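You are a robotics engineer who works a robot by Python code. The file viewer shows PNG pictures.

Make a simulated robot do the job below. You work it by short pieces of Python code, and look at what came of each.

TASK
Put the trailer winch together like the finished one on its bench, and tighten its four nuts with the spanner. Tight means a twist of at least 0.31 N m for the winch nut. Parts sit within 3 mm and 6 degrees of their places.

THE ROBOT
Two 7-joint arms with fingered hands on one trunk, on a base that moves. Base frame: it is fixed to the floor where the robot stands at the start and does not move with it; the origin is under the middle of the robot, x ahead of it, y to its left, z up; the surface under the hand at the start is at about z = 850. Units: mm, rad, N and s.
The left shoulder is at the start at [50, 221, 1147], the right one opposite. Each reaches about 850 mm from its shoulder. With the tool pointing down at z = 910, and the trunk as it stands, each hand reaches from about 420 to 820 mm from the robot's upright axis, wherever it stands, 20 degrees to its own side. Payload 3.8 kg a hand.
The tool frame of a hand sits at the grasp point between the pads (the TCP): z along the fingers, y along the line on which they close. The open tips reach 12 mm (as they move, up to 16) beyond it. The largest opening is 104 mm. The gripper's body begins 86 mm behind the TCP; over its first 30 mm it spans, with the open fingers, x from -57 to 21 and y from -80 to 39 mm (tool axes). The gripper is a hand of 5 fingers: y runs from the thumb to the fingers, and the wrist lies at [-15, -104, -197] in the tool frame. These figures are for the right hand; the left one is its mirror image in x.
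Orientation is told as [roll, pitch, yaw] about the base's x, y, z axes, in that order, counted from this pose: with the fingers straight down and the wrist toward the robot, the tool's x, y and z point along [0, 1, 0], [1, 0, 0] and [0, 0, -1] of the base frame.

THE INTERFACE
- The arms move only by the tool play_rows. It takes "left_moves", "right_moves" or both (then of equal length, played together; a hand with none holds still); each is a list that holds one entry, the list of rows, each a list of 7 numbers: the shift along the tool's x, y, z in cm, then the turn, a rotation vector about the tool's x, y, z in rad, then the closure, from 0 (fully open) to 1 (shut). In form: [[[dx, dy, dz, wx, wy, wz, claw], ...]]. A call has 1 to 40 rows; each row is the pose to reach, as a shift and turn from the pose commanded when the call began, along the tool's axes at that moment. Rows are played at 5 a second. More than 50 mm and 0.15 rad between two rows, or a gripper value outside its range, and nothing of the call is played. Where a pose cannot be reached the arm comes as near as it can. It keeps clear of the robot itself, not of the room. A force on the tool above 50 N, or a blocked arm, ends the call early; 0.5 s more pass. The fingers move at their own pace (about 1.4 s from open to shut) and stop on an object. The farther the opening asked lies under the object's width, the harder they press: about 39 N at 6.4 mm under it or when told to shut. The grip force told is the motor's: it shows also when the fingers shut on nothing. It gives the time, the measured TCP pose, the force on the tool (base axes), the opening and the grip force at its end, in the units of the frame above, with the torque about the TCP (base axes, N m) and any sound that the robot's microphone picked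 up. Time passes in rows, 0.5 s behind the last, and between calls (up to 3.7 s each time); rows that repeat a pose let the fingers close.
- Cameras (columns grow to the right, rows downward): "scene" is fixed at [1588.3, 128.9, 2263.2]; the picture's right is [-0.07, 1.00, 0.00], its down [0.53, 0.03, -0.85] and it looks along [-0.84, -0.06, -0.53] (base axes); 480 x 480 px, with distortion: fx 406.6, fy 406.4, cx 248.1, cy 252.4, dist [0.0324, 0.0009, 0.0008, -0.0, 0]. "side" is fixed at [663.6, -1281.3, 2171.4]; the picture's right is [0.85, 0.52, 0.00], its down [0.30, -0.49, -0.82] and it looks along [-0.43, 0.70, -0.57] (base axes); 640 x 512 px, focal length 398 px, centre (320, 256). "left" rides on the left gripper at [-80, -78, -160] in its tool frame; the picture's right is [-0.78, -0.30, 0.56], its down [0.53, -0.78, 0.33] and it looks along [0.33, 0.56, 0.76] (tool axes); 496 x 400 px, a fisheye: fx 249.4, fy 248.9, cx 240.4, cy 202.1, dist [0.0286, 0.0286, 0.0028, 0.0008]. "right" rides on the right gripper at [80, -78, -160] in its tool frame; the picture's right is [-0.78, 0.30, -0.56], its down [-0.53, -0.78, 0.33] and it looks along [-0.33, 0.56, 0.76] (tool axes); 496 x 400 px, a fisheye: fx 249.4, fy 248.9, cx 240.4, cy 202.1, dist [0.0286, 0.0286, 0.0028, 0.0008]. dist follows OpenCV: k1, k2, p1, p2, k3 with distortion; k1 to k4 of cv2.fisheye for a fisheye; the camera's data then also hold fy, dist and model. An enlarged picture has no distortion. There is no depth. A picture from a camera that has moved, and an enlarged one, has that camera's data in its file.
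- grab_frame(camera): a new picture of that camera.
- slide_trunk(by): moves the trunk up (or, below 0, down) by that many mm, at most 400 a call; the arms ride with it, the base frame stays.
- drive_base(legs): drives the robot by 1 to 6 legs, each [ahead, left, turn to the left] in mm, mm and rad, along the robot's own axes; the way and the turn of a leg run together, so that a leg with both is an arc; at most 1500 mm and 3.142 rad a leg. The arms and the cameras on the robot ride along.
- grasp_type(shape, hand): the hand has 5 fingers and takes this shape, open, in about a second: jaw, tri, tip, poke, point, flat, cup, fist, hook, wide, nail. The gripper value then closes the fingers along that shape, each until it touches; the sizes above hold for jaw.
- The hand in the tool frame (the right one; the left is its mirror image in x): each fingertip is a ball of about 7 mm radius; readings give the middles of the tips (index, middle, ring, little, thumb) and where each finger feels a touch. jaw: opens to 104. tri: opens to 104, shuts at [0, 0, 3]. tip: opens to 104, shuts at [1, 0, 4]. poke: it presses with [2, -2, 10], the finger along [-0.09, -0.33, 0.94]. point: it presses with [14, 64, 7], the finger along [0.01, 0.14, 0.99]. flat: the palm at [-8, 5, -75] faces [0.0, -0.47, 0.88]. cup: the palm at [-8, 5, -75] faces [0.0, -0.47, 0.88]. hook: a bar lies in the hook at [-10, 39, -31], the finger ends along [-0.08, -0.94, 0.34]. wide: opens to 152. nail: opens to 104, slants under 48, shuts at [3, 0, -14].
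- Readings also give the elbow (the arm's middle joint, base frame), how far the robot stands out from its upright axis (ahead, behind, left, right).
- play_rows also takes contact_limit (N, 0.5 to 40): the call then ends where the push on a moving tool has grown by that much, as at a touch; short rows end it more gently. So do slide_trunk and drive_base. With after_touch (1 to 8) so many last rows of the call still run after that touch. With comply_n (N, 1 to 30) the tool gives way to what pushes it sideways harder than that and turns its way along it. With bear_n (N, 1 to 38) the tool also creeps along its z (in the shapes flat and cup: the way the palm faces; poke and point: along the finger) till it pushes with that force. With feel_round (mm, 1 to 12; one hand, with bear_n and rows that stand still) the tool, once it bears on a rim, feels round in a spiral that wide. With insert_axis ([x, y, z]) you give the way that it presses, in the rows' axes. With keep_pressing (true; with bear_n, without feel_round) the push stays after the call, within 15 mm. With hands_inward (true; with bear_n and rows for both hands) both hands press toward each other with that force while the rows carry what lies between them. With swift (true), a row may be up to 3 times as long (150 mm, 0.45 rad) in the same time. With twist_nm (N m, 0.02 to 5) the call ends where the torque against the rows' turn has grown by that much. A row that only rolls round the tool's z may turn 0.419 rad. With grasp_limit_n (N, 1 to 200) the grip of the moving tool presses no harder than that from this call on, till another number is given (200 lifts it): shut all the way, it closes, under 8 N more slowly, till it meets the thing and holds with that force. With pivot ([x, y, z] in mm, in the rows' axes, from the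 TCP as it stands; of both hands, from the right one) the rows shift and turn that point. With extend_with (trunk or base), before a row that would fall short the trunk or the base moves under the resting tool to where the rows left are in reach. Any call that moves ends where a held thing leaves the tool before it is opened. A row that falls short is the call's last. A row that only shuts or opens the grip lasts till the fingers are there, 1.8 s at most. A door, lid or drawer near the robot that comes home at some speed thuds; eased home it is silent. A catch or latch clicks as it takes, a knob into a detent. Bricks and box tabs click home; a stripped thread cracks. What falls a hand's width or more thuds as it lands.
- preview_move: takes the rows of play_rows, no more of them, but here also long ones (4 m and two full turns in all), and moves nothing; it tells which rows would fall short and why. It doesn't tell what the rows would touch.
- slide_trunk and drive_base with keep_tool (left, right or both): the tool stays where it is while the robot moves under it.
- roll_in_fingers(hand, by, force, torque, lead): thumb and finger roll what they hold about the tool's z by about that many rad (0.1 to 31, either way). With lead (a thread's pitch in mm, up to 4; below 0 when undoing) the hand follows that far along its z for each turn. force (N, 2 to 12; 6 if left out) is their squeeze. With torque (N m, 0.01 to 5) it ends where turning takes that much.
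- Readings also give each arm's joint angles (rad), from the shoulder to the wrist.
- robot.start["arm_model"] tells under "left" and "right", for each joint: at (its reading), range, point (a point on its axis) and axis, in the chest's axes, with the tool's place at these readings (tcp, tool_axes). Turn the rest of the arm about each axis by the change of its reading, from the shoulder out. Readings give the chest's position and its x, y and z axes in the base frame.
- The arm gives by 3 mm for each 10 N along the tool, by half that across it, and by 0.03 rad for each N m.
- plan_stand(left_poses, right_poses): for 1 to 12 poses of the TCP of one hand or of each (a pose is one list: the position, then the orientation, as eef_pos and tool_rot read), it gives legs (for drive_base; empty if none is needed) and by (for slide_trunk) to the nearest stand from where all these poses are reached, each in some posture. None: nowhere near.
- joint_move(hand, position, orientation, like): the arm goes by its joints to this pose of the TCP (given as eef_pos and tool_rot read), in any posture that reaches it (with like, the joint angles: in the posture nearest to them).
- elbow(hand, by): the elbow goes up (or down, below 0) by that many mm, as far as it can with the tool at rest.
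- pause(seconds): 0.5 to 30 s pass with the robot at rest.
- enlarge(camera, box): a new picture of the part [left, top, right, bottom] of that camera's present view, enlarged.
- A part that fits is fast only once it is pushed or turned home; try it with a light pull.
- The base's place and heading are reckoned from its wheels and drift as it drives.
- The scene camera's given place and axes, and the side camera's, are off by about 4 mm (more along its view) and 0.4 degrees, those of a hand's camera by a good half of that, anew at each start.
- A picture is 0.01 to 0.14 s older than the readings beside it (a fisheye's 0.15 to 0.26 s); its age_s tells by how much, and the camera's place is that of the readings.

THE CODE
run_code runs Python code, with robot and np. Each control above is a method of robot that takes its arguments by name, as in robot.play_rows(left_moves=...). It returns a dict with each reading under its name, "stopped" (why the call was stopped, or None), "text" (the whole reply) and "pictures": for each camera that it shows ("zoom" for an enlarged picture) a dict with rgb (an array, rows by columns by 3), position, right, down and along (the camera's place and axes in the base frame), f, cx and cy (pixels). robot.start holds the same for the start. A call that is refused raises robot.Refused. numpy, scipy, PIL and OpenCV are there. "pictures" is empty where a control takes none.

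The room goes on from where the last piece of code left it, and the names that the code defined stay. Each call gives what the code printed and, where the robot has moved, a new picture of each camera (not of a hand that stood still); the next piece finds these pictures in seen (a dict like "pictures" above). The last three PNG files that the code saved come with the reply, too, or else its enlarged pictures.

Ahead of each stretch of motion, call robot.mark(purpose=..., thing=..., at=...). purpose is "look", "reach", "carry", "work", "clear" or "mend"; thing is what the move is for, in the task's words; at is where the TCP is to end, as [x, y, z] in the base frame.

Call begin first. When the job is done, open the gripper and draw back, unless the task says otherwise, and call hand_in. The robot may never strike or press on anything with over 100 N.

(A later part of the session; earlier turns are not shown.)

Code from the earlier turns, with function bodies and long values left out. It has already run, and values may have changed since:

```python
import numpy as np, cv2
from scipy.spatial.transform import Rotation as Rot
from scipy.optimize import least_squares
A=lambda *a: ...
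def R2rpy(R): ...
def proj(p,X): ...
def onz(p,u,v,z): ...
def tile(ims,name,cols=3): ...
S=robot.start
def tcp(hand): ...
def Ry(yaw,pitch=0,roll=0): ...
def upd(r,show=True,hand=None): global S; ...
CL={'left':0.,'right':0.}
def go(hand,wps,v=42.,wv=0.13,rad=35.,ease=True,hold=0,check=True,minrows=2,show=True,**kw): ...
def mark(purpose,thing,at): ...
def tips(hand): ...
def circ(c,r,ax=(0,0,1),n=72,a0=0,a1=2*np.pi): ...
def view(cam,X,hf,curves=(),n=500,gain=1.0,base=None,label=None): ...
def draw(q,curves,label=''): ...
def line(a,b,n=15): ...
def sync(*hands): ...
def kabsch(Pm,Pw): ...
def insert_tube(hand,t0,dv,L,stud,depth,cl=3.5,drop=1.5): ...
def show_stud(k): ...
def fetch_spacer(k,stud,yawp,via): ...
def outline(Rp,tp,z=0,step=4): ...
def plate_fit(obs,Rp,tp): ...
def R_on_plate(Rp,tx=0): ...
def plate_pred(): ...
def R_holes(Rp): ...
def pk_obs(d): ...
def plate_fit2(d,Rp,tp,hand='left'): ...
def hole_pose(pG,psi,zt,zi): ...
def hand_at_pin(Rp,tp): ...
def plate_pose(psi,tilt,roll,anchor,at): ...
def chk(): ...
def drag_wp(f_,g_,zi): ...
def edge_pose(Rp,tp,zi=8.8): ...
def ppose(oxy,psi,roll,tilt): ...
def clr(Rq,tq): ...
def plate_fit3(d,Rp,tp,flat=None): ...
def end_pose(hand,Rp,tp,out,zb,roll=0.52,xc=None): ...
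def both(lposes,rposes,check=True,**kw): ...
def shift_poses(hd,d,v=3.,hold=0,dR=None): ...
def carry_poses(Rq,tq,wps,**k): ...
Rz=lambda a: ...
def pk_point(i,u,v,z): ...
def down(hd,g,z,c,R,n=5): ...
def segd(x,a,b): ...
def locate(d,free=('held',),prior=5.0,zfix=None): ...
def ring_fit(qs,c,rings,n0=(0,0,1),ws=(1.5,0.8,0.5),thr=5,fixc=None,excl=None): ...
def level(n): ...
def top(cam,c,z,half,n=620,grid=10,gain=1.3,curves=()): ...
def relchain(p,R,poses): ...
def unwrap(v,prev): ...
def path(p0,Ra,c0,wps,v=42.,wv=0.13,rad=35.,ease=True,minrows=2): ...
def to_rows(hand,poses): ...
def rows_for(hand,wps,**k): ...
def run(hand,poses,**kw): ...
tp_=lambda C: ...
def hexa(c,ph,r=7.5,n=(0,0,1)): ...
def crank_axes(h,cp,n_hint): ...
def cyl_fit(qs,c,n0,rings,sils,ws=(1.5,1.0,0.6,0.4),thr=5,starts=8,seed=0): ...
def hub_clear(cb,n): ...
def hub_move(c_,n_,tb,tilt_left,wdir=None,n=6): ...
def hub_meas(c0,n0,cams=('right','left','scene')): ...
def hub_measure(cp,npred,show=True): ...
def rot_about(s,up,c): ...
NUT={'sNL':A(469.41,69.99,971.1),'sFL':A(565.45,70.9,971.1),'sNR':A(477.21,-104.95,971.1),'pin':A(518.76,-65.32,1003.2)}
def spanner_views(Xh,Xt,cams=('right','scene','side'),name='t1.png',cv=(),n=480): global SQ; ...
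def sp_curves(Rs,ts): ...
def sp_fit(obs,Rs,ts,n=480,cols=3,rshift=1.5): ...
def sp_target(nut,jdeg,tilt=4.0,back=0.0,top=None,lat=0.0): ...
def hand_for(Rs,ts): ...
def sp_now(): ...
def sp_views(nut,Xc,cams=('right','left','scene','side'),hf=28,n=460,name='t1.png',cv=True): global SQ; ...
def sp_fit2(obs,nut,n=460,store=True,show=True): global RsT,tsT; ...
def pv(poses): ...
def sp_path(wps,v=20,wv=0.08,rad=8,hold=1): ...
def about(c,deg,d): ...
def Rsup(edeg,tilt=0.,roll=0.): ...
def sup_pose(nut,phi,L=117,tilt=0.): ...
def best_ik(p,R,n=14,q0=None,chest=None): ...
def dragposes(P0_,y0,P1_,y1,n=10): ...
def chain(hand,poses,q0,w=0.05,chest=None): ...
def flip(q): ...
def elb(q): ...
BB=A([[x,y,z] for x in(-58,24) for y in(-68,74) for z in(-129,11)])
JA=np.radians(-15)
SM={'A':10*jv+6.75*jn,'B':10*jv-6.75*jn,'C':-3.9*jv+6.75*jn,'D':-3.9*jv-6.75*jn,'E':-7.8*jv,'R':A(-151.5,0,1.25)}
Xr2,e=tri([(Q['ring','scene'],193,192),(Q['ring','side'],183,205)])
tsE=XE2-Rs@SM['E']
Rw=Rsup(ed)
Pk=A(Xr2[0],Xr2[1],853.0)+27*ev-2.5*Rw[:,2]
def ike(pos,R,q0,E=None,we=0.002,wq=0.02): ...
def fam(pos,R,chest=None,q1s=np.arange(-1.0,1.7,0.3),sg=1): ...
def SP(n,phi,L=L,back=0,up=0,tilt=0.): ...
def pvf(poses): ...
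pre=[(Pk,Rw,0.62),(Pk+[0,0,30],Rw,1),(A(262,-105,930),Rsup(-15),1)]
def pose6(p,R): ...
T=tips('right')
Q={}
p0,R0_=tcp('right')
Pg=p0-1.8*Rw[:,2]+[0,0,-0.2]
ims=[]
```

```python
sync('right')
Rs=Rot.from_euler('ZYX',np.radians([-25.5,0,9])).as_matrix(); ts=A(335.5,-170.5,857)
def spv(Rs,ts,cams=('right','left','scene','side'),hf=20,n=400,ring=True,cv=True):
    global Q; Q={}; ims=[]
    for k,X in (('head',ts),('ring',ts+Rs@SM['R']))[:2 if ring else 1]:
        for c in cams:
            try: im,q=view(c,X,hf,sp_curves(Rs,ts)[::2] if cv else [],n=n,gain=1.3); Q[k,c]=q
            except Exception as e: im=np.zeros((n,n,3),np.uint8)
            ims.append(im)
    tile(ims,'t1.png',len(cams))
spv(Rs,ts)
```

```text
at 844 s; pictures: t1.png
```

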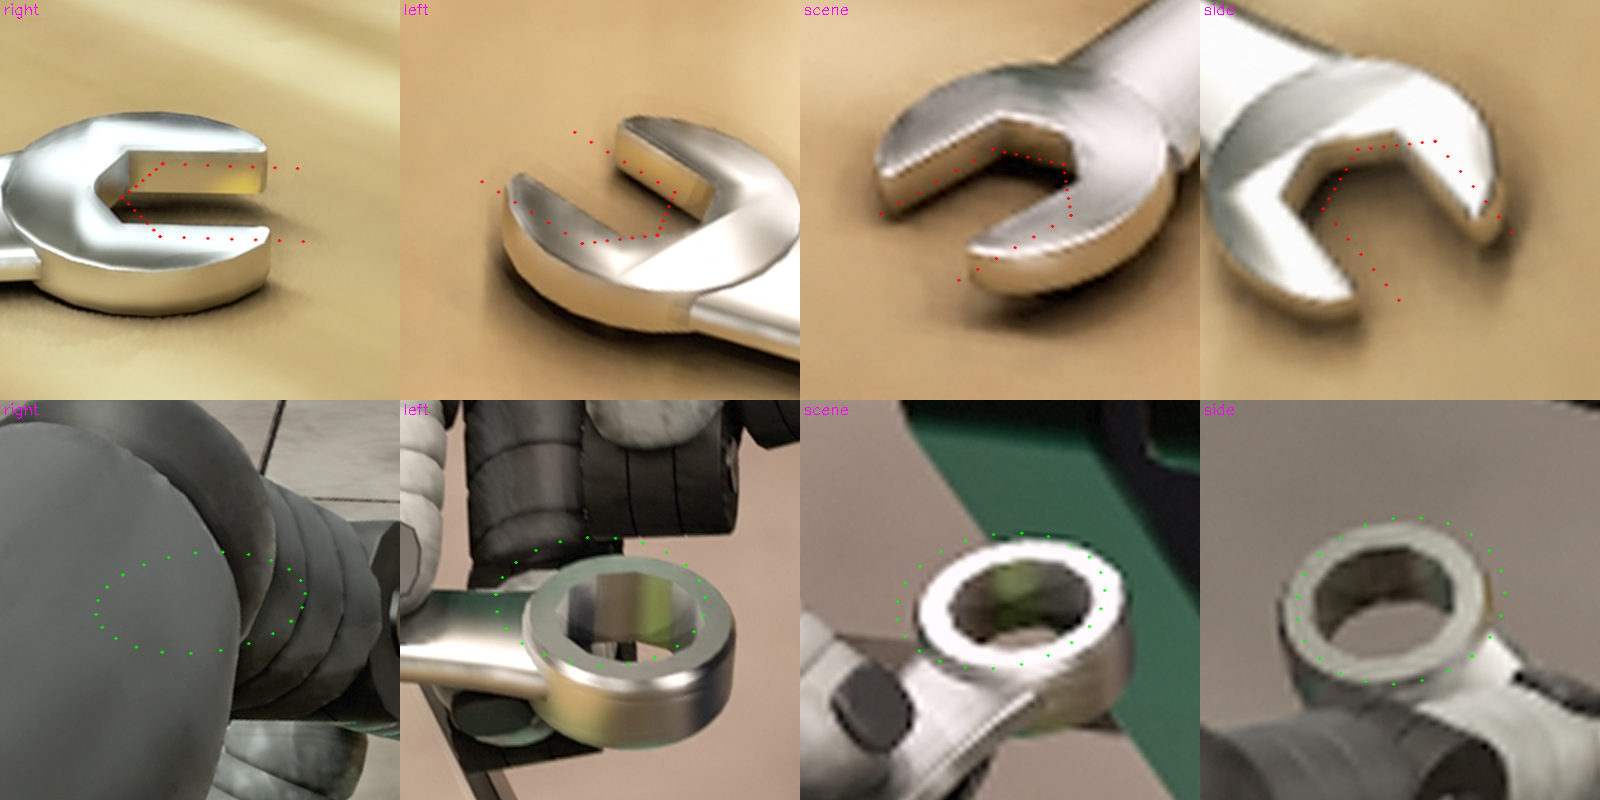

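```python
def spfit(obs,Rs,ts,nut=None,n=400,show=True,sg={'right':1.5,'left':1.5,'scene':0.5,'side':0.5},pri=(20,0.3),Rfix=None):
    """obs {cam:{key:(u,v)}}; key R is picked in the ring tile, N is the stud top. Each view gets its own small shift."""
    cams=list(obs); N=None if nut is None else nut+[0,0,2.6]
    def f(x):
        R_=Rot.from_rotvec(x[3:6]).as_matrix()@Rs; t_=ts+x[:3]; r=[]
        for i,c in enumerate(cams):
            o=x[6+2*i:8+2*i]
            for k,uv in obs[c].items():
                q=Q['ring' if k=='R' else 'head',c]; X=N if k=='N' else R_@SM[k]+t_
                sc=np.linalg.norm(X-q['position'])/q['f']
                r+=list(((proj(q,X)[0]-A(uv)%n)*sc+o)/((0.12 if c in('right','left') else 0.22)*(3 if k=='R' else 1)))
        ex=[] if Rfix is None else list((R_@SM['R']+t_-Rfix[0])/Rfix[1])
        return np.r_[r,np.concatenate([x[6+2*i:8+2*i]/sg[c] for i,c in enumerate(cams)]),x[:3]/pri[0],x[3:6]/pri[1],ex]
    s=least_squares(f,np.zeros(6+2*len(cams)),loss='soft_l1'); R_=Rot.from_rotvec(s.x[3:6]).as_matrix()@Rs; t_=ts+s.x[:3]
    m=sum(len(d) for d in obs.values()); Cv=np.linalg.inv(s.jac.T@s.jac)
    Rj=R_@Rot.from_euler('z',JA).as_matrix(); e=np.degrees(Rot.from_matrix(Rj).as_euler('ZYX'))
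    print('jaw at',t_,'jaw dir,tilt(down+),roll',e,'shank',np.degrees(Rot.from_matrix(R_).as_euler('ZYX')),'sd deg',np.degrees(np.sqrt(np.diag(Cv)[3:6])))
    print(' res',np.abs(s.fun[:2*m]).reshape(-1,2).max(1).round(1),'view shifts',s.x[6:].round(1))
    if nut is not None:
        a=np.radians(e[0]); d=t_-nut; print(' along %.2f across %.2f top above nut top %.2f'%(d@A(np.cos(a),np.sin(a),0),d@A(-np.sin(a),np.cos(a),0),d[2]))
    if show:
        ims=[]
        for i,c in enumerate(cams):
            q=dict(Q['head',c]); sc=np.linalg.norm(t_-q['position'])/q['f']; q['cx']+=s.x[6+2*i]/sc; q['cy']+=s.x[7+2*i]/sc
            ims.append(draw(q,sp_curves(R_,t_)[:2]+([] if nut is None else [circ(N,3,n=10)]),c))
        tile(ims,'t2.png',len(ims))
    return R_,t_
obs={'right':{'A':(266,150),'C':(129,152),'E':(95,190),'D':(127,224),'B':(269,228)},
 'left':{'A':(523,174),'B':(622,137),'D':(717,184),'R':(629,611)},
 'scene':{'B':(882,180),'D':(1002,116),'E':(1070,133),'C':(1078,184),'A':(968,243),'R':(1020,602)},
 'side':{'A':(1480,215),'C':(1396,130),'E':(1322,137),'D':(1281,197),'B':(1355,293),'R':(1385,600)}}
Rs,ts=spfit(obs,Rs,ts)
p,R=tcp('right'); RsT=R.T@Rs; tsT=R.T@(ts-p); print(tsT,np.degrees(Rot.from_matrix(RsT).as_euler('ZYX')))
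for k in (0,1,4):
    print(k,Rs.T@(p+R@A(S['right_touch'][k])-ts),Rs.T@(p+R@A(S['right_fingertips'][k])-ts))
```

```text
jaw at [ 331.49 -170.66  857.63] jaw dir,tilt(down+),roll [-40.86   1.21   8.88] shank [-26.05  -1.12   8.89] sd deg [0.58 0.35 0.19]
 res [ 3.6  0.9  5.9  2.   0.8  1.2 10.1  3.1  2.5  2.7  0.6  0.4  0.5  1.2  1.1  3.8  0.3  1.1  1.4  2.8  1.8] view shifts [-0.3 -1.7  0.3 -0.1  0.   0.1  0.  -0. ]
[121.51  -5.41   3.58] [-1.03 -0.39 99.09]
0 [-115.46   -1.92   -6.41] [-115.82   -2.    -10.04]
1 [-136.78   -2.35   -6.86] [-135.62   -2.25   -9.33]
4 [-122.69   -2.61   -1.51] [-122.91   -2.18    3.08]
at 844 s; pictures: t2.png
```

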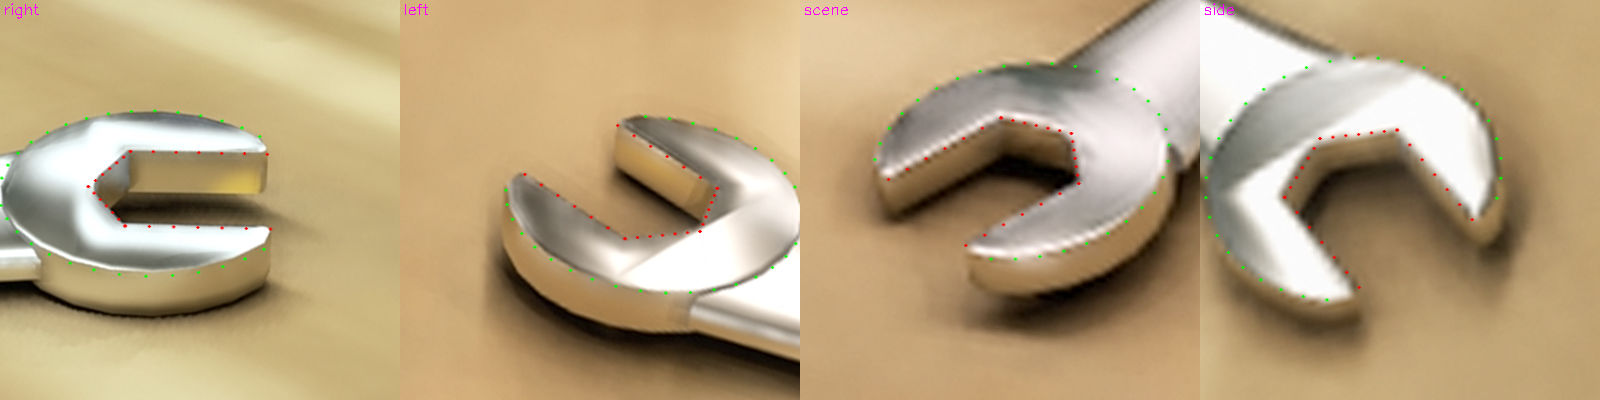

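```python
def sp_poses(wps,v=30.,wv=0.1,rad=30.,hold=0,ease=True):
    """wps: (Rs,ts) of the spanner; the jaw runs along the path"""
    Rs,ts=sp_now(); ps=path(ts,Rs,1.0,[(t,R,1.0) for R,t in wps],v=v,wv=wv,rad=rad,ease=ease)
    out=[hand_for(R,t)+(1.0,) for t,R,c in ps]; return out+[out[-1]]*hold
R1=Rot.from_euler('z',np.radians(-24)).as_matrix(); t1=ts+[2,4,24]
ps=sp_poses([(Rs,ts+[0,0,8]),(R1,t1)],v=7,wv=0.05,rad=6,hold=1); print(len(ps),A([q[0] for q in ps]))
mark('carry','spanner',ps[-1][0]); run('right',ps); print(S['right_fingertips'],S['right_joint angles'])
sync('right'); spv(*sp_now())
```

```text
8 [[ 221.1  -119.78  854.3 ]
 [ 221.09 -119.8   858.92]
 [ 221.06 -119.9   864.81]
 [ 221.05 -120.    869.64]
 [ 221.06 -120.09  874.42]
 [ 221.08 -120.13  877.58]
 [ 221.09 -120.14  878.88]
 [ 221.09 -120.14  878.88]]
R t 846.6 pos [219.2, -119.8, 878.5] rot [-0.087, 1.416, -2.087] F [-0.6, -1.8, 0.0] T [0.0, 0.0, -0.03] w 6.1 gf 29.9
    right_touch: [-, [-16.9, 1.7, 6.9], -, -, -] | right joints allow a turn about the tool's z of: [0.0, 0.0]
[[11.1, 3.1, 2.2], [-12.7, 5.0, 1.7], [-24.9, -5.1, -64.8], [-36.7, -4.6, -69.7], [-0.2, -2.8, -0.7]] [0.784, 1.503, -1.911, 2.384, 0.058, -0.185, -2.588]
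at 847 s; pictures: scene, right, side, t1.png
```

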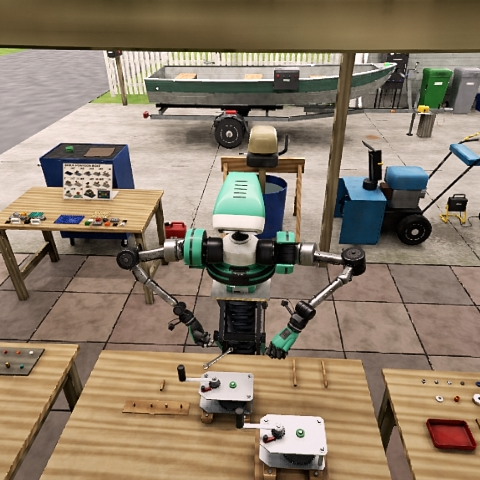

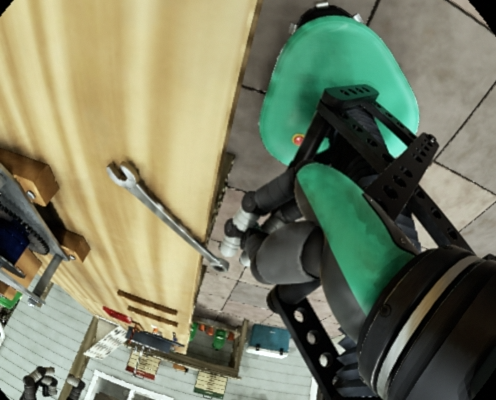

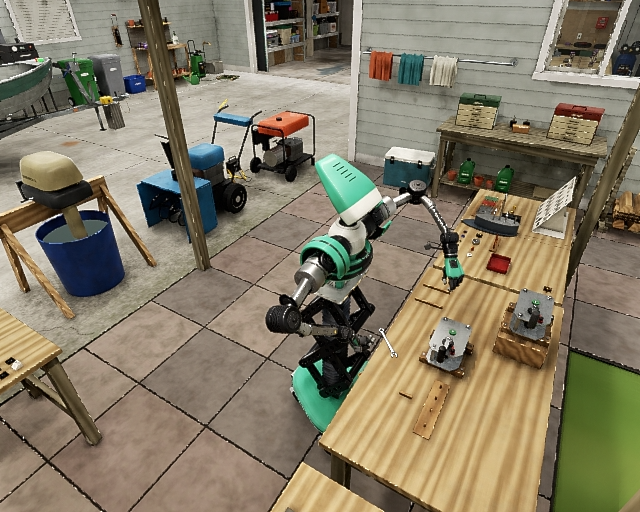

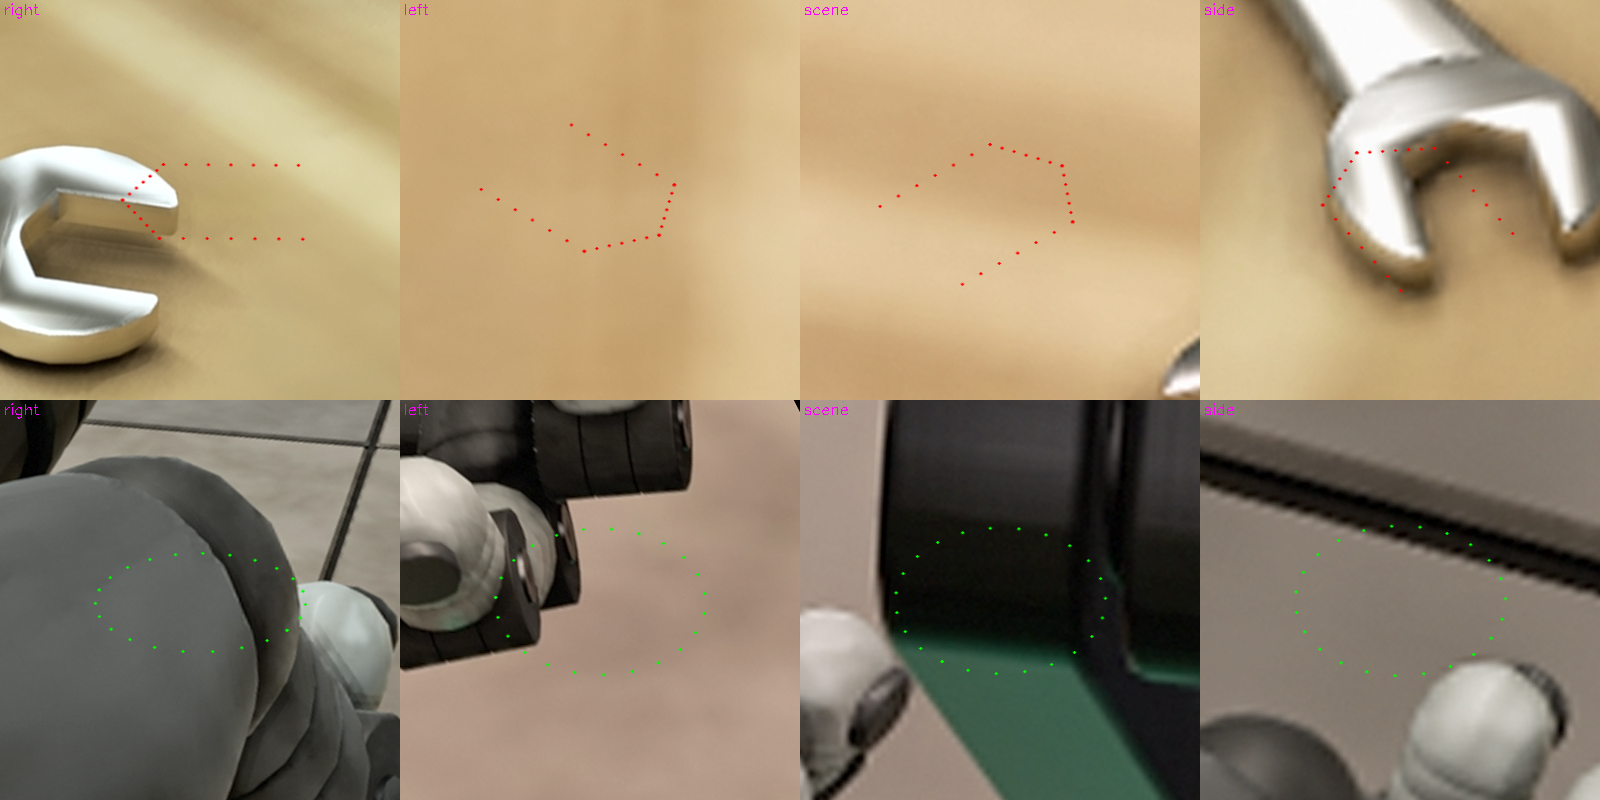

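```python
ims=[top(c,(275,-115),854,110,n=560,grid=20) for c in ('right','left','scene','side')]; tile(ims,'t1.png',2); print(S['text'][-900:])
```

```text
left_joint angles: [2.094, 1.23, -2.208, 2.101, 1.717, -0.7, -0.15]
left_elbow: [135.0, 486.3, 1308.6]
right_eef_pos: [219.2, -119.8, 878.5]
right_tool_rot: [-0.087, 1.416, -2.087]
right_wrist_force: [-0.6, -1.8, 0.0]
right_wrist_torque: [0.0, 0.0, -0.03]
right_gripper_width: 6.1
right_gripper_force: 29.9
right_shape: tri
right_fingertips: [[11.1, 3.1, 2.2], [-12.7, 5.0, 1.7], [-24.9, -5.1, -64.8], [-36.7, -4.6, -69.7], [-0.2, -2.8, -0.7]]
right_touch: [-, [-16.9, 1.7, 6.9], -, -, -]
right_joint angles: [0.784, 1.503, -1.911, 2.384, 0.058, -0.185, -2.588]
right_elbow: [46.8, -510.8, 1230.9]
right joints allow a turn about the tool's z of: [0.0, 0.0]
trunk travel left (down, up): [-342.0, 115.0]
robot x, y, heading: [-2.0, -3.8, -0.0]
stands out: [491.0, 316.0, 563.0, 578.0]
chest position: [-19.2, -0.3, 1271.1]
chest axes: [[0.9993, 0.0, -0.0363], [0.0, 1.0, 0.0], [0.0363, 0.0, 0.9993]]
at 847 s; pictures: t1.png
```

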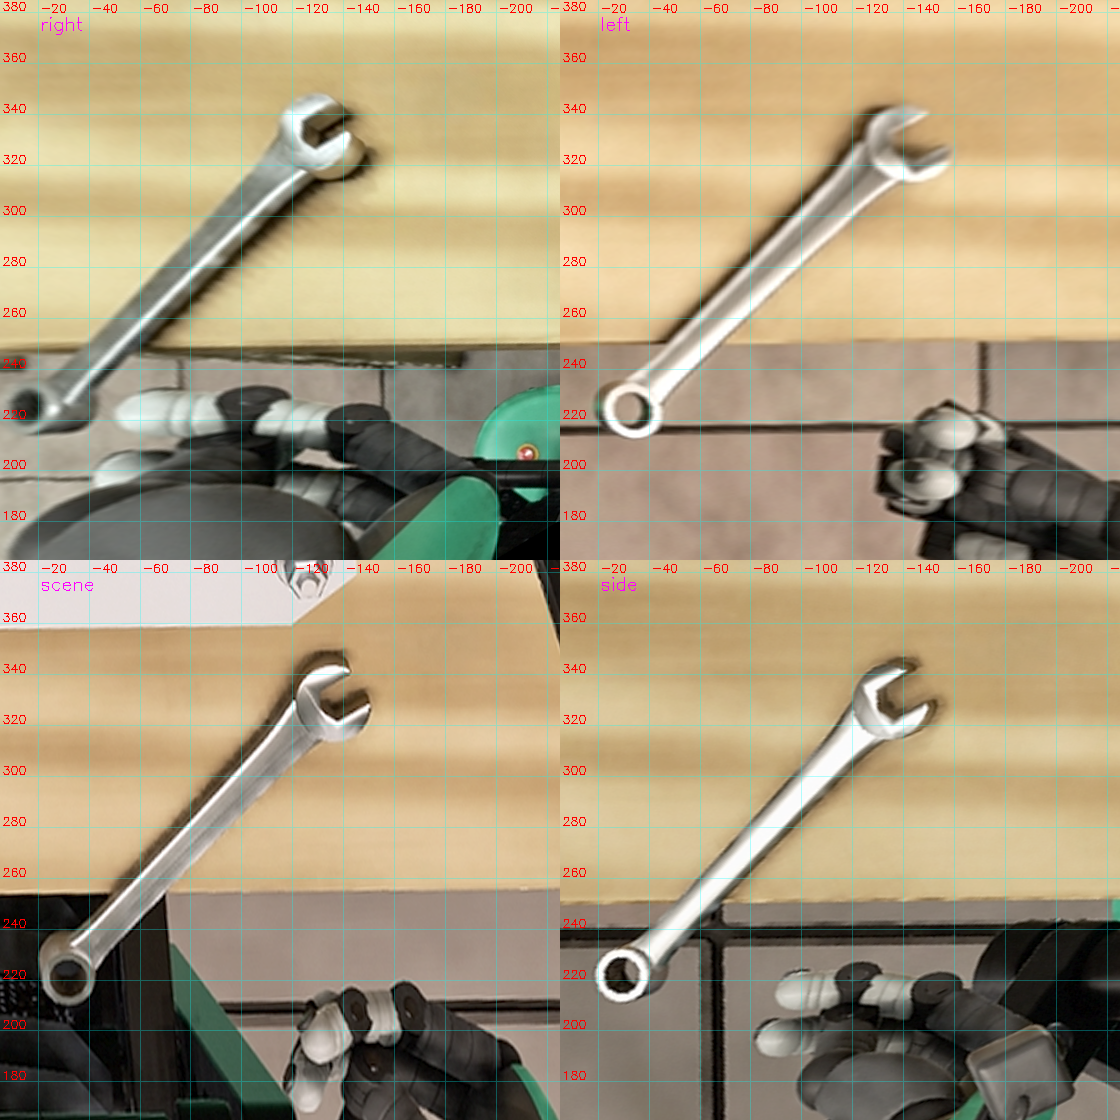

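```python
sync(); pl,Rl=tcp('left'); p0,R0_=tcp('right')
def pvl(poses):
    return robot.preview_move(left_moves=[to_rows('left',poses)])['text'].split('\n')[0][:400]
def LH(n,phi,back=0,up=0,L=72):
    a=np.radians(phi); j=np.radians(phi+165); return (NUT[n]+L*A(np.cos(a),np.sin(a),0)-back*A(np.cos(j),np.sin(j),0)+[0,0,-12+up],Ry(np.radians(phi-90)),1.0)
hov=A(279,-83,885); Rh=Ry(np.radians(45))
lp=path(pl,Rl,CL['left'],[(A(345,70,975),Ry(np.radians(-15)),0.75),(A(290,-60,915),Ry(np.radians(35)),0.75),(hov,Rh,0.75)],v=36,wv=0.125,rad=60)
print(len(lp),pvl(lp))
pre=lp[2::3]+[(hov-[0,0,42],Rh,1.0),(hov,Rh,1.0),(A(370,-30,975),Ry(np.radians(30)),1.0)]
seq=[LH('sNR',112,25),LH('sNR',112),LH('sNR',85),LH('sNR',85,20,10),LH('pin',125,25),LH('pin',125),LH('pin',85),LH('pin',85,20),LH('sNL',141,25,20),LH('sNL',141),LH('sNL',100),LH('sNL',81),LH('sNL',55),LH('sFL',88,25),LH('sFL',88),LH('sFL',48)]
print(len(pre),pvl(pre+seq))
for RP,yw in (((380,-340,1020),50),((360,-350,1000),60)):
    rp=path(p0,R0_,1.0,[(p0-60*R0_[:,2]+[15,0,45],R0_,0.8),(A(RP),Ry(np.radians(yw)),0.7)],v=34,wv=0.12,rad=50)
    print(len(rp),pvf(rp)); print([(X[X[:,0]>240][:,2].min().round(0) if (X[:,0]>240).any() else 999) for X in [BB@R.T+p for p,R,c in rp]])
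```

```text
16 every row is in reach
8 every row is in reach
28 right hand would fall short: row 21, 22, 23, 24, 25, 26, 27, 28 (row 21: joint 7 at its end (1 is at the shoulder); short by 9.0 mm and 0.105 rad; another posture of the arm reaches the last pose; with extend_with the robot looks for a place from which the rows are in reach)
[np.float64(954.0), np.float64(973.0), np.float64(853.0), np.float64(865.0), np.float64(873.0), np.float64(881.0), np.float64(888.0), np.float64(896.0), np.float64(867.0), np.float64(871.0), np.float64(875.0), np.float64(880.0), np.float64(886.0), np.float64(893.0), np.float64(900.0), np.float64(908.0), np.float64(916.0), np.float64(925.0), np.float64(934.0), np.float64(943.0), np.float64(953.0), np.float64(963.0), np.float64(972.0), np.float64(982.0), np.float64(991.0), np.float64(1001.0), np.float64(1007.0), np.float64(1009.0)]
30 right hand would fall short: row 21, 22, 23, 24, 25, 26, 27, 28, 29, 30 (row 21: joint 3, 7 at its end (1 is at the shoulder); short by 10.0 mm and 0.122 rad; another posture of the arm reaches the last pose; with extend_with the robot looks for a place from which the rows are in reach)
[np.float64(954.0), np.float64(972.0), np.float64(851.0), np.float64(862.0), np.float64(870.0), np.float64(876.0), np.float64(883.0), np.float64(889.0), np.float64(895.0), np.float64(861.0), np.float64(864.0), np.float64(868.0), np.float64(872.0), np.float64(877.0), np.float64(883.0), np.float64(889.0), np.float64(895.0), np.float64(902.0), np.float64(910.0), np.float64(918.0), np.float64(926.0), np.float64(934.0), np.float64(942.0), np.float64(950.0), np.float64(959.0), np.float64(967.0), np.float64(975.0), np.float64(982.0), np.float64(987.0), np.float64(989.0)]
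at 847 s; pictures: scene, side
```

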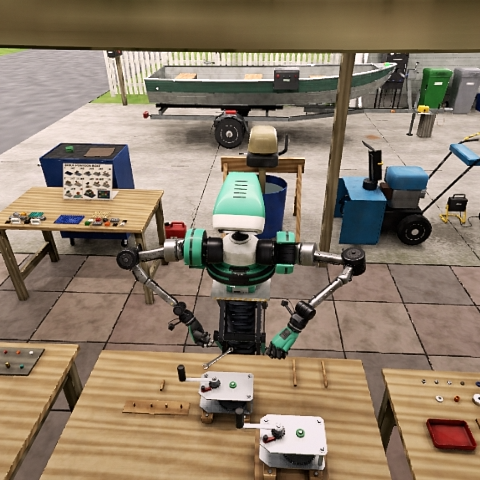

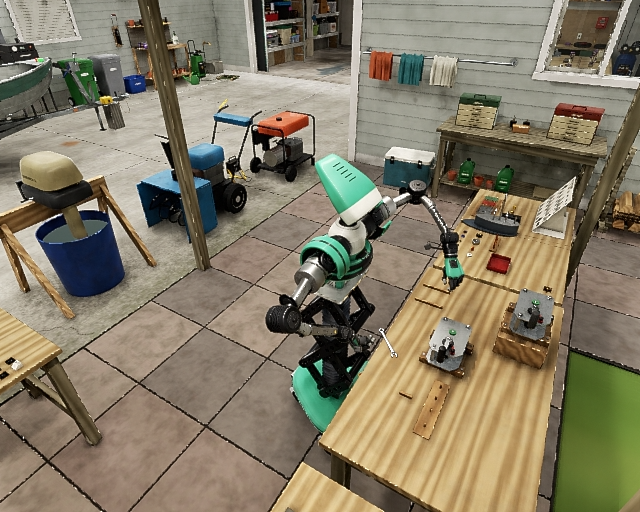

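```python
Rr_=Rsup(-25,0,-12); RP=A(305,-325,985)
rp=path(p0,R0_,1.0,[(p0-110*R0_[:,2]+[22,0,62],R0_,0.8),(RP,Rr_,0.7)],v=30,wv=0.1,rad=45)
lo=[(X[X[:,0]>240][:,2].min().round(0) if (X[:,0]>240).any() else 999) for X in [BB@R.T+p for p,R,c in rp]]; print(len(rp),pvf(rp),lo)
hov=A(278.5,-83,882)
lp=path(pl,Rl,CL['left'],[(A(345,70,975),Ry(np.radians(-15)),0.75),(A(288,-62,915),Ry(np.radians(36)),0.75),(hov,Rh,0.75)],v=36,wv=0.125,rad=60); lp+=[lp[-1]]
if 'every row' in pvf(rp) and min(lo)>865:
    mark('mend','spanner (take it again with the light nail pinch)',hov)
    both(lp,rp); print(S['left_joint angles'],S['right_joint angles'])
    sync(); T=tips('left'); print(tcp('left')[0],T[[0,4]])
    Rs=Rot.from_euler('z',np.radians(-45)).as_matrix(); ts=A(330,-137,855.2); spv(Rs,ts,hf=22)
```

```text
12 every row is in reach [np.float64(952.0), np.float64(965.0), np.float64(982.0), 999, 999, np.float64(1025.0), np.float64(892.0), np.float64(896.0), np.float64(901.0), np.float64(906.0), np.float64(909.0), np.float64(910.0)]
L t 851.1 pos [277.0, -81.5, 879.6] rot [0.009, -0.005, 0.785] F [0.4, -0.5, -0.4] T [0.02, 0.0, 0.0] w 27.3 gf 0.0
R t 851.1 pos [306.1, -322.6, 984.9] rot [0.0, 1.358, -1.997] F [0.4, 0.1, -0.7] T [0.0, 0.01, -0.01] w 29.2 gf 0.2
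    left joints allow a turn about the tool's z of: [6.283, -0.349] | right joints allow a turn about the tool's z of: [1.745, -0.524]
[1.159, -0.091, -1.852, 1.719, 0.805, -2.012, 2.649] [-0.068, 2.169, -0.841, 2.136, 0.157, 0.567, -2.314]
[278.24 -80.96 879.7 ] [[294.09 -66.78 892.6 ]
 [264.83 -96.8  894.58]]
at 851 s; pictures: scene, right, left, side, t1.png
```

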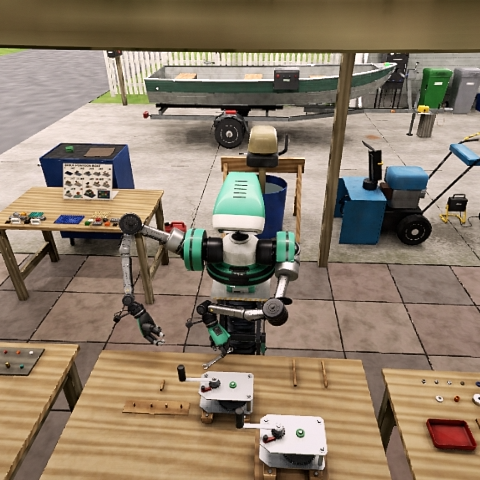

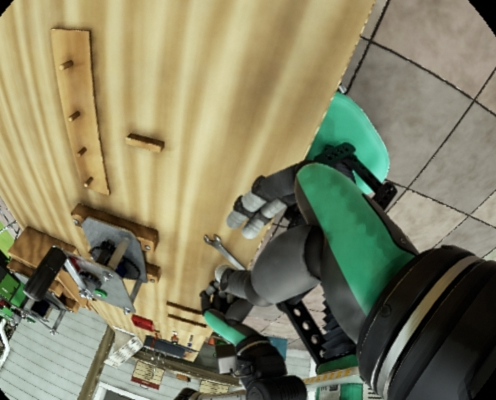

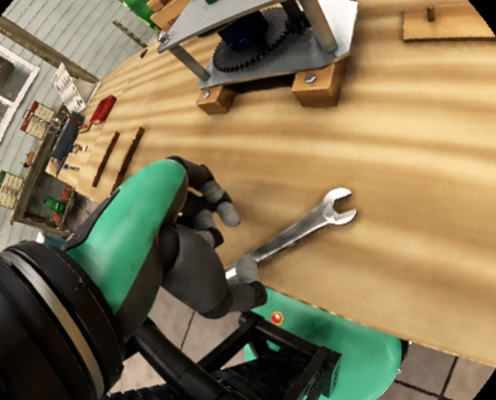

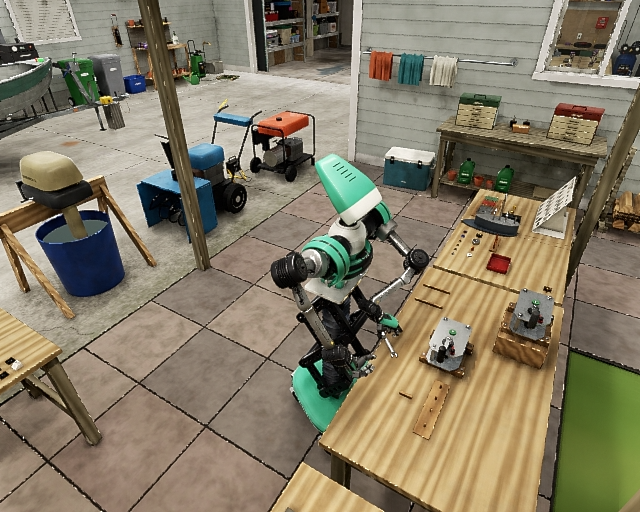

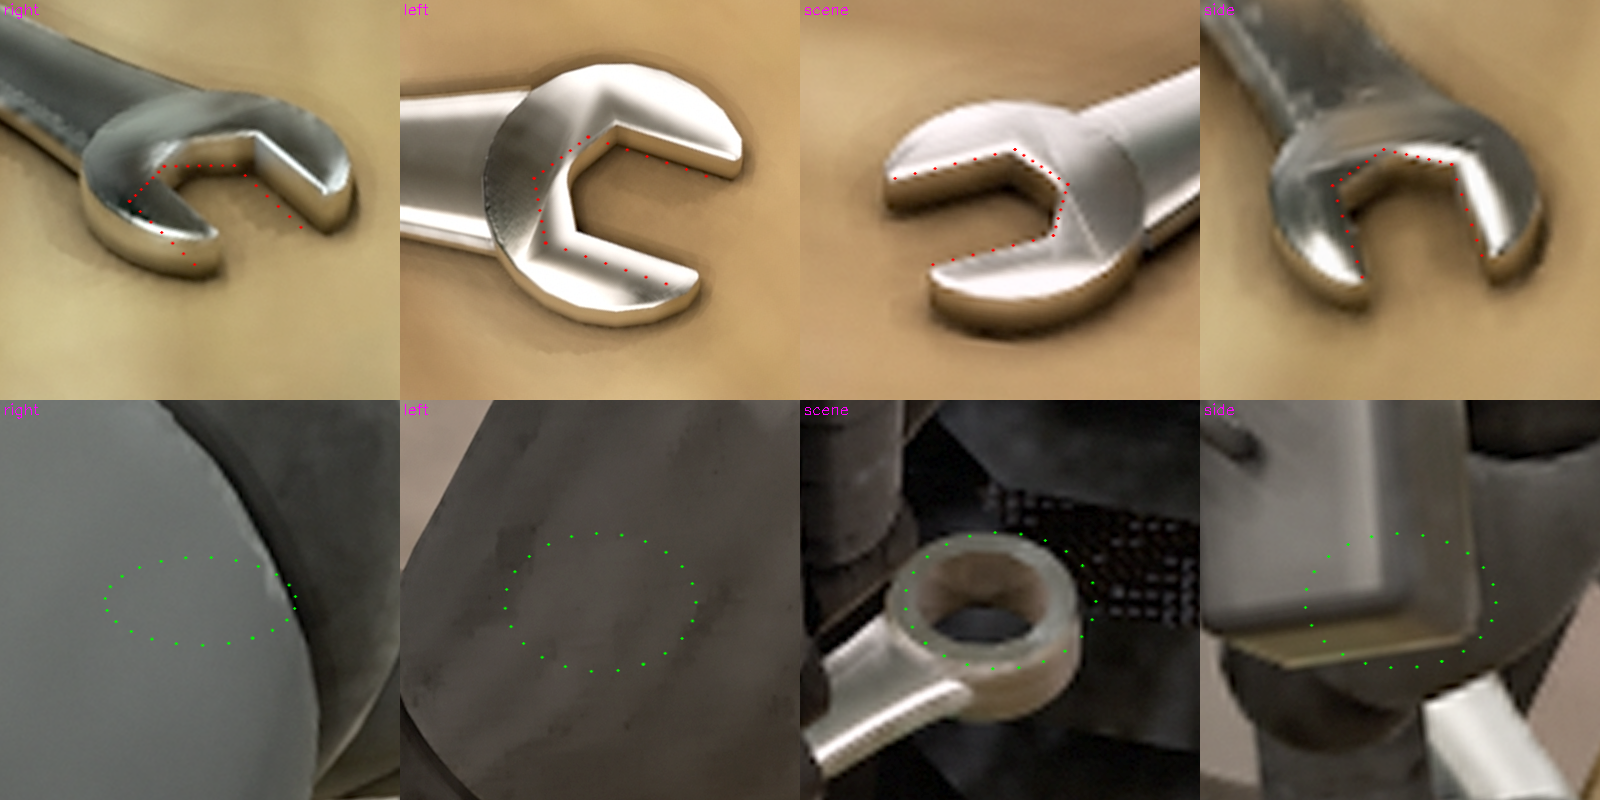

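```python
obs={'right':{'A':(327,194),'C':(256,133),'B':(217,232)},
 'left':{'A':(737,160),'C':(617,124),'E':(567,178),'D':(574,229),'B':(697,271)},
 'scene':{'B':(890,181),'D':(1010,152),'E':(1062,186),'C':(1052,236),'A':(933,268),'R':(982,594)},
 'side':{'A':(1490,258),'C':(1458,165),'E':(1390,152),'D':(1336,190),'B':(1364,280)}}
Rs,ts=spfit(obs,Rs,ts,sg={'right':3,'left':3,'scene':0.5,'side':0.5},show=False)
ql=Q['head','left']; PL=[onz(ql,u-400,v,855.2) for u,v in obs['left'].values()]
for k,X in zip(obs['left'],PL): print(k,X-(Rs@SM[k]+ts))
G=ts+Rs@A(-72,0,-2.75); print(G)
T=tips('left'); ims=[]
for c in ('left','right','scene','side'):
    im,q=view(c,G+[0,0,18],42,[line(ts+Rs@A(-140,6.5,-0.5),ts+Rs@A(-20,6.5,-0.5),30),np.vstack([circ(t,7,n=10) for t in T[[0,4]]]),line(ts+Rs@A(-140,-6.5,-0.5),ts+Rs@A(-20,-6.5,-0.5),30)],n=480,gain=1.4); Q[c]=q; ims.append(im)
tile(ims,'t1.png',2)
```

```text
jaw at [ 330.94 -137.42  855.74] jaw dir,tilt(down+),roll [-59.33   0.06   0.42] shank [-44.33  -0.05   0.42] sd deg [0.44 0.5  0.3 ]
 res [ 2.3  0.1  1.9  1.6  0.1 11.2  2.2  0.8  0.4  0.2  0.8  1.   1.5  0.8  0.7  0.6  0.6  1.1  2.6] view shifts [ 1.6 -3.3  2.4 -0.9  0.2  0.  -0.1  0.2]
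A [ 2.9  -0.52 -0.58]
C [ 2.63 -0.54 -0.59]
E [ 1.95 -1.92 -0.54]
D [ 2.48 -0.29 -0.49]
B [ 2.45 -0.66 -0.48]
[279.45 -87.1  852.92]
at 851 s; pictures: t1.png
```

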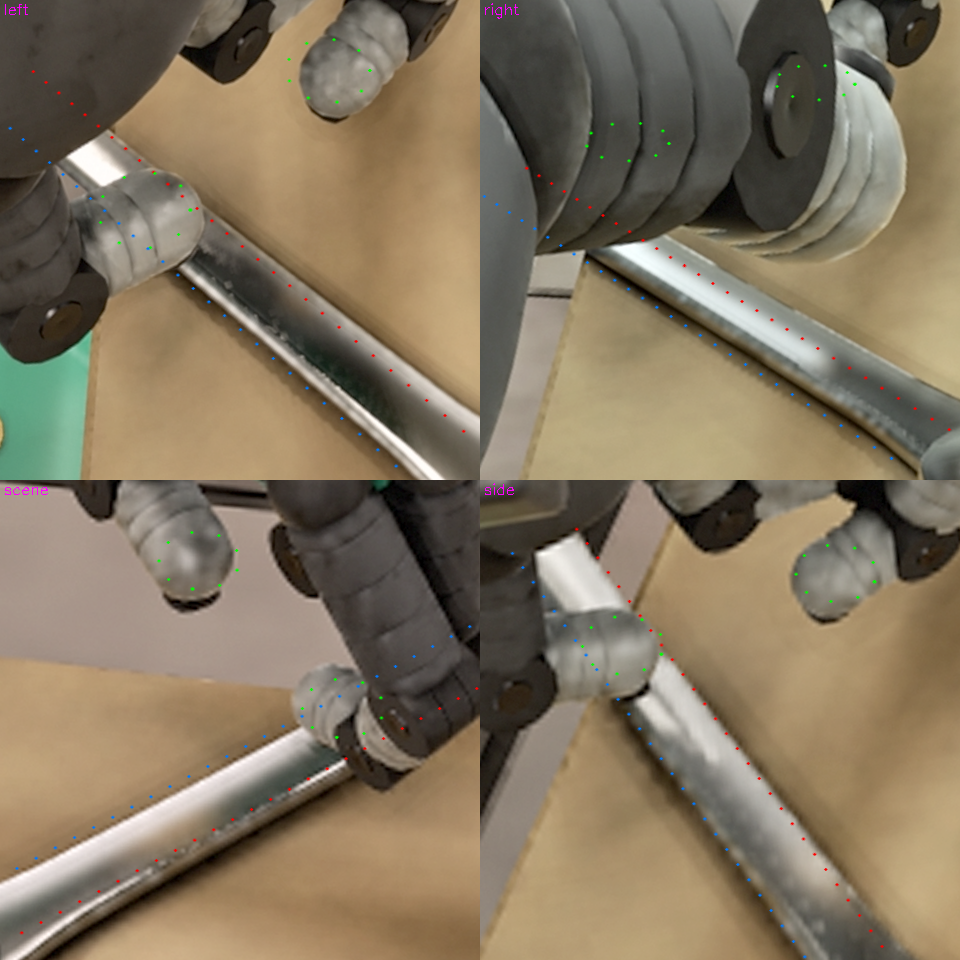

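```python
pl,Rl=tcp('left'); mid=(T[0]+T[4])/2; Pg=A(pl[0]+G[0]+0.7-mid[0],pl[1]+G[1]-mid[1],840.5); Rg=Ry(np.radians(45.3)); print(Pg)
mark('reach','spanner',Pg+[0,0,2])
go('left',[(Pg+[0,0,22],Rg,0.75),(Pg+[0,0,9],Rg,0.75)],v=12,ease=False,rad=8,show=False)
go('left',[(Pg,Rg,0.75)],v=2.2,ease=False,contact_limit=3)
print(S['left_fingertips'])
ims=[view(c,G,30,[],n=400,gain=1.4)[0] for c in ('left','right','scene','side')]; tile(ims,'t1.png',4)
```

```text
[278.92 -86.27 840.5 ]
L t 853.8 pos [279.6, -86.7, 843.4] rot [0.001, -0.005, 0.797] F [0.6, 0.9, 2.3] T [0.01, -0.03, 0.0] w 27.4 gf 0.1
STOPPED: stopped in row 4 (left hand): the force on the tool changed by as much as was asked; the commanded pose now lies on the row's line, as far along as the tool got
    left_touch: [[-6.2, 16.7, -7.1], -, -, -, -] | left joints allow a turn about the tool's z of: [6.283, -0.349] | stopped in row 4 (left hand): the force on the tool changed by as much as was asked; the commanded pose now lies on the row's line, as far along as the tool got
[[-2.3, 20.4, -14.5], [9.4, -3.7, -47.3], [25.1, -7.4, -54.9], [36.2, -8.1, -62.0], [-1.6, -20.6, -15.0]]
at 854 s; pictures: scene, left, side, t1.png
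```

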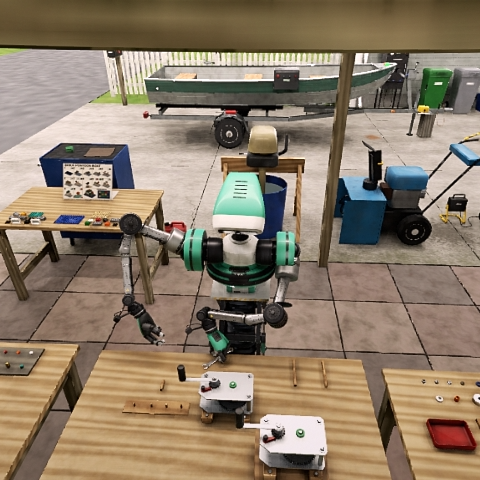

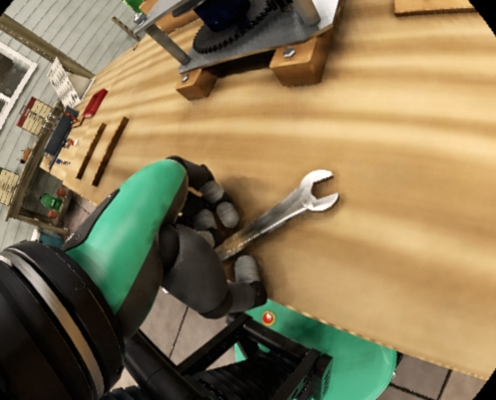

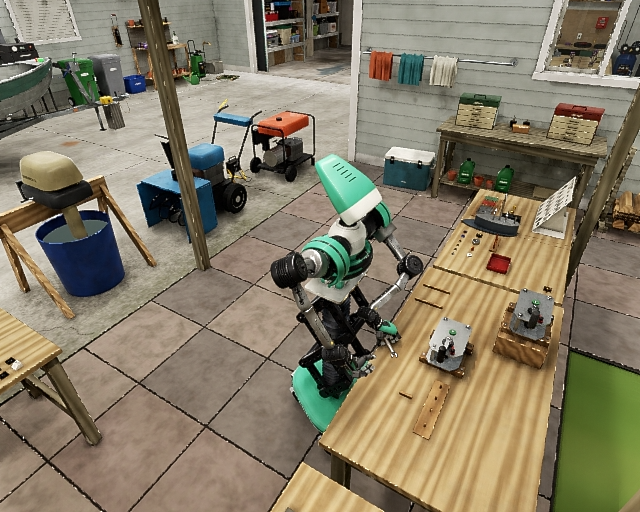

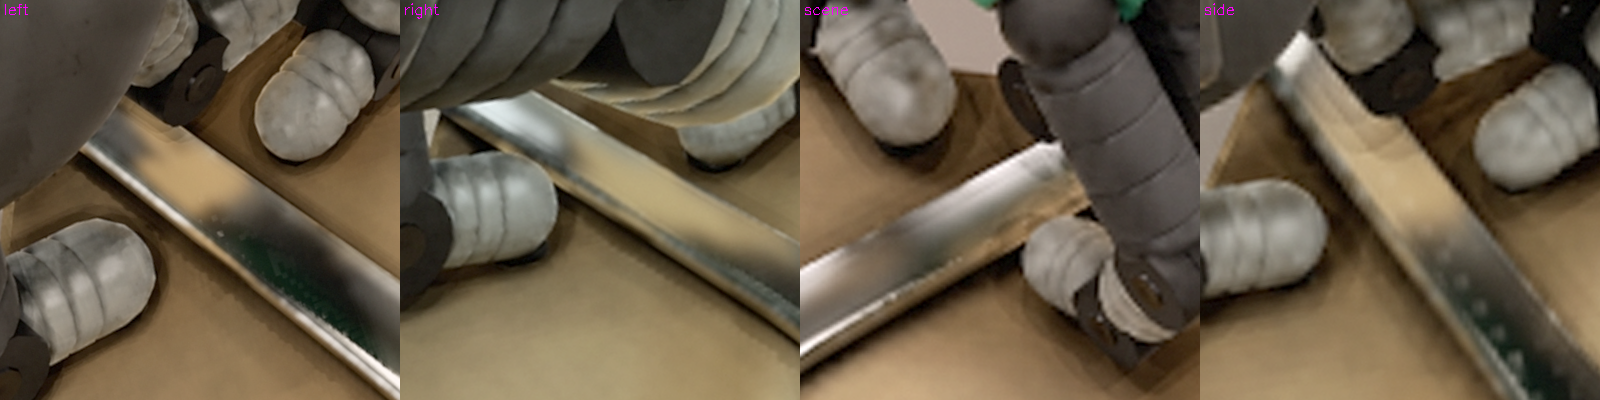

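```python
r=robot.play_rows(left_moves=[[[0,0,0,0,0,0,1.0]]*3],grasp_limit_n=5,bear_n=3); CL['left']=1.0; upd(r,True,'left'); print(S['left_fingertips'])
ims=[view(c,G,24,[],n=400,gain=1.4)[0] for c in ('left','right','scene','side')]; tile(ims,'t2.png',4)
spv(Rs,ts,hf=22,ring=False)
```

```text
L t 855.8 pos [279.5, -86.7, 843.2] rot [0.001, -0.003, 0.797] F [-0.1, 0.5, 3.5] T [-0.02, -0.01, 0.0] w 9.3 gf 5.6
    left_mean force: [-0.21, 0.66, 2.93] | left_touch: [[-1.8, 6.2, -8.8], -, -, -, [-1.4, -8.3, -10.5]] | right_mean force: [-0.23, -0.19, 0.19] | left joints allow a turn about the tool's z of: [6.283, -0.349]
[[-4.0, 11.2, -14.1], [8.7, -3.0, -54.6], [24.9, -7.6, -62.3], [36.4, -7.8, -67.9], [-3.2, -14.6, -15.2]]
at 856 s; pictures: scene, left, side, t2.png, t1.png
```

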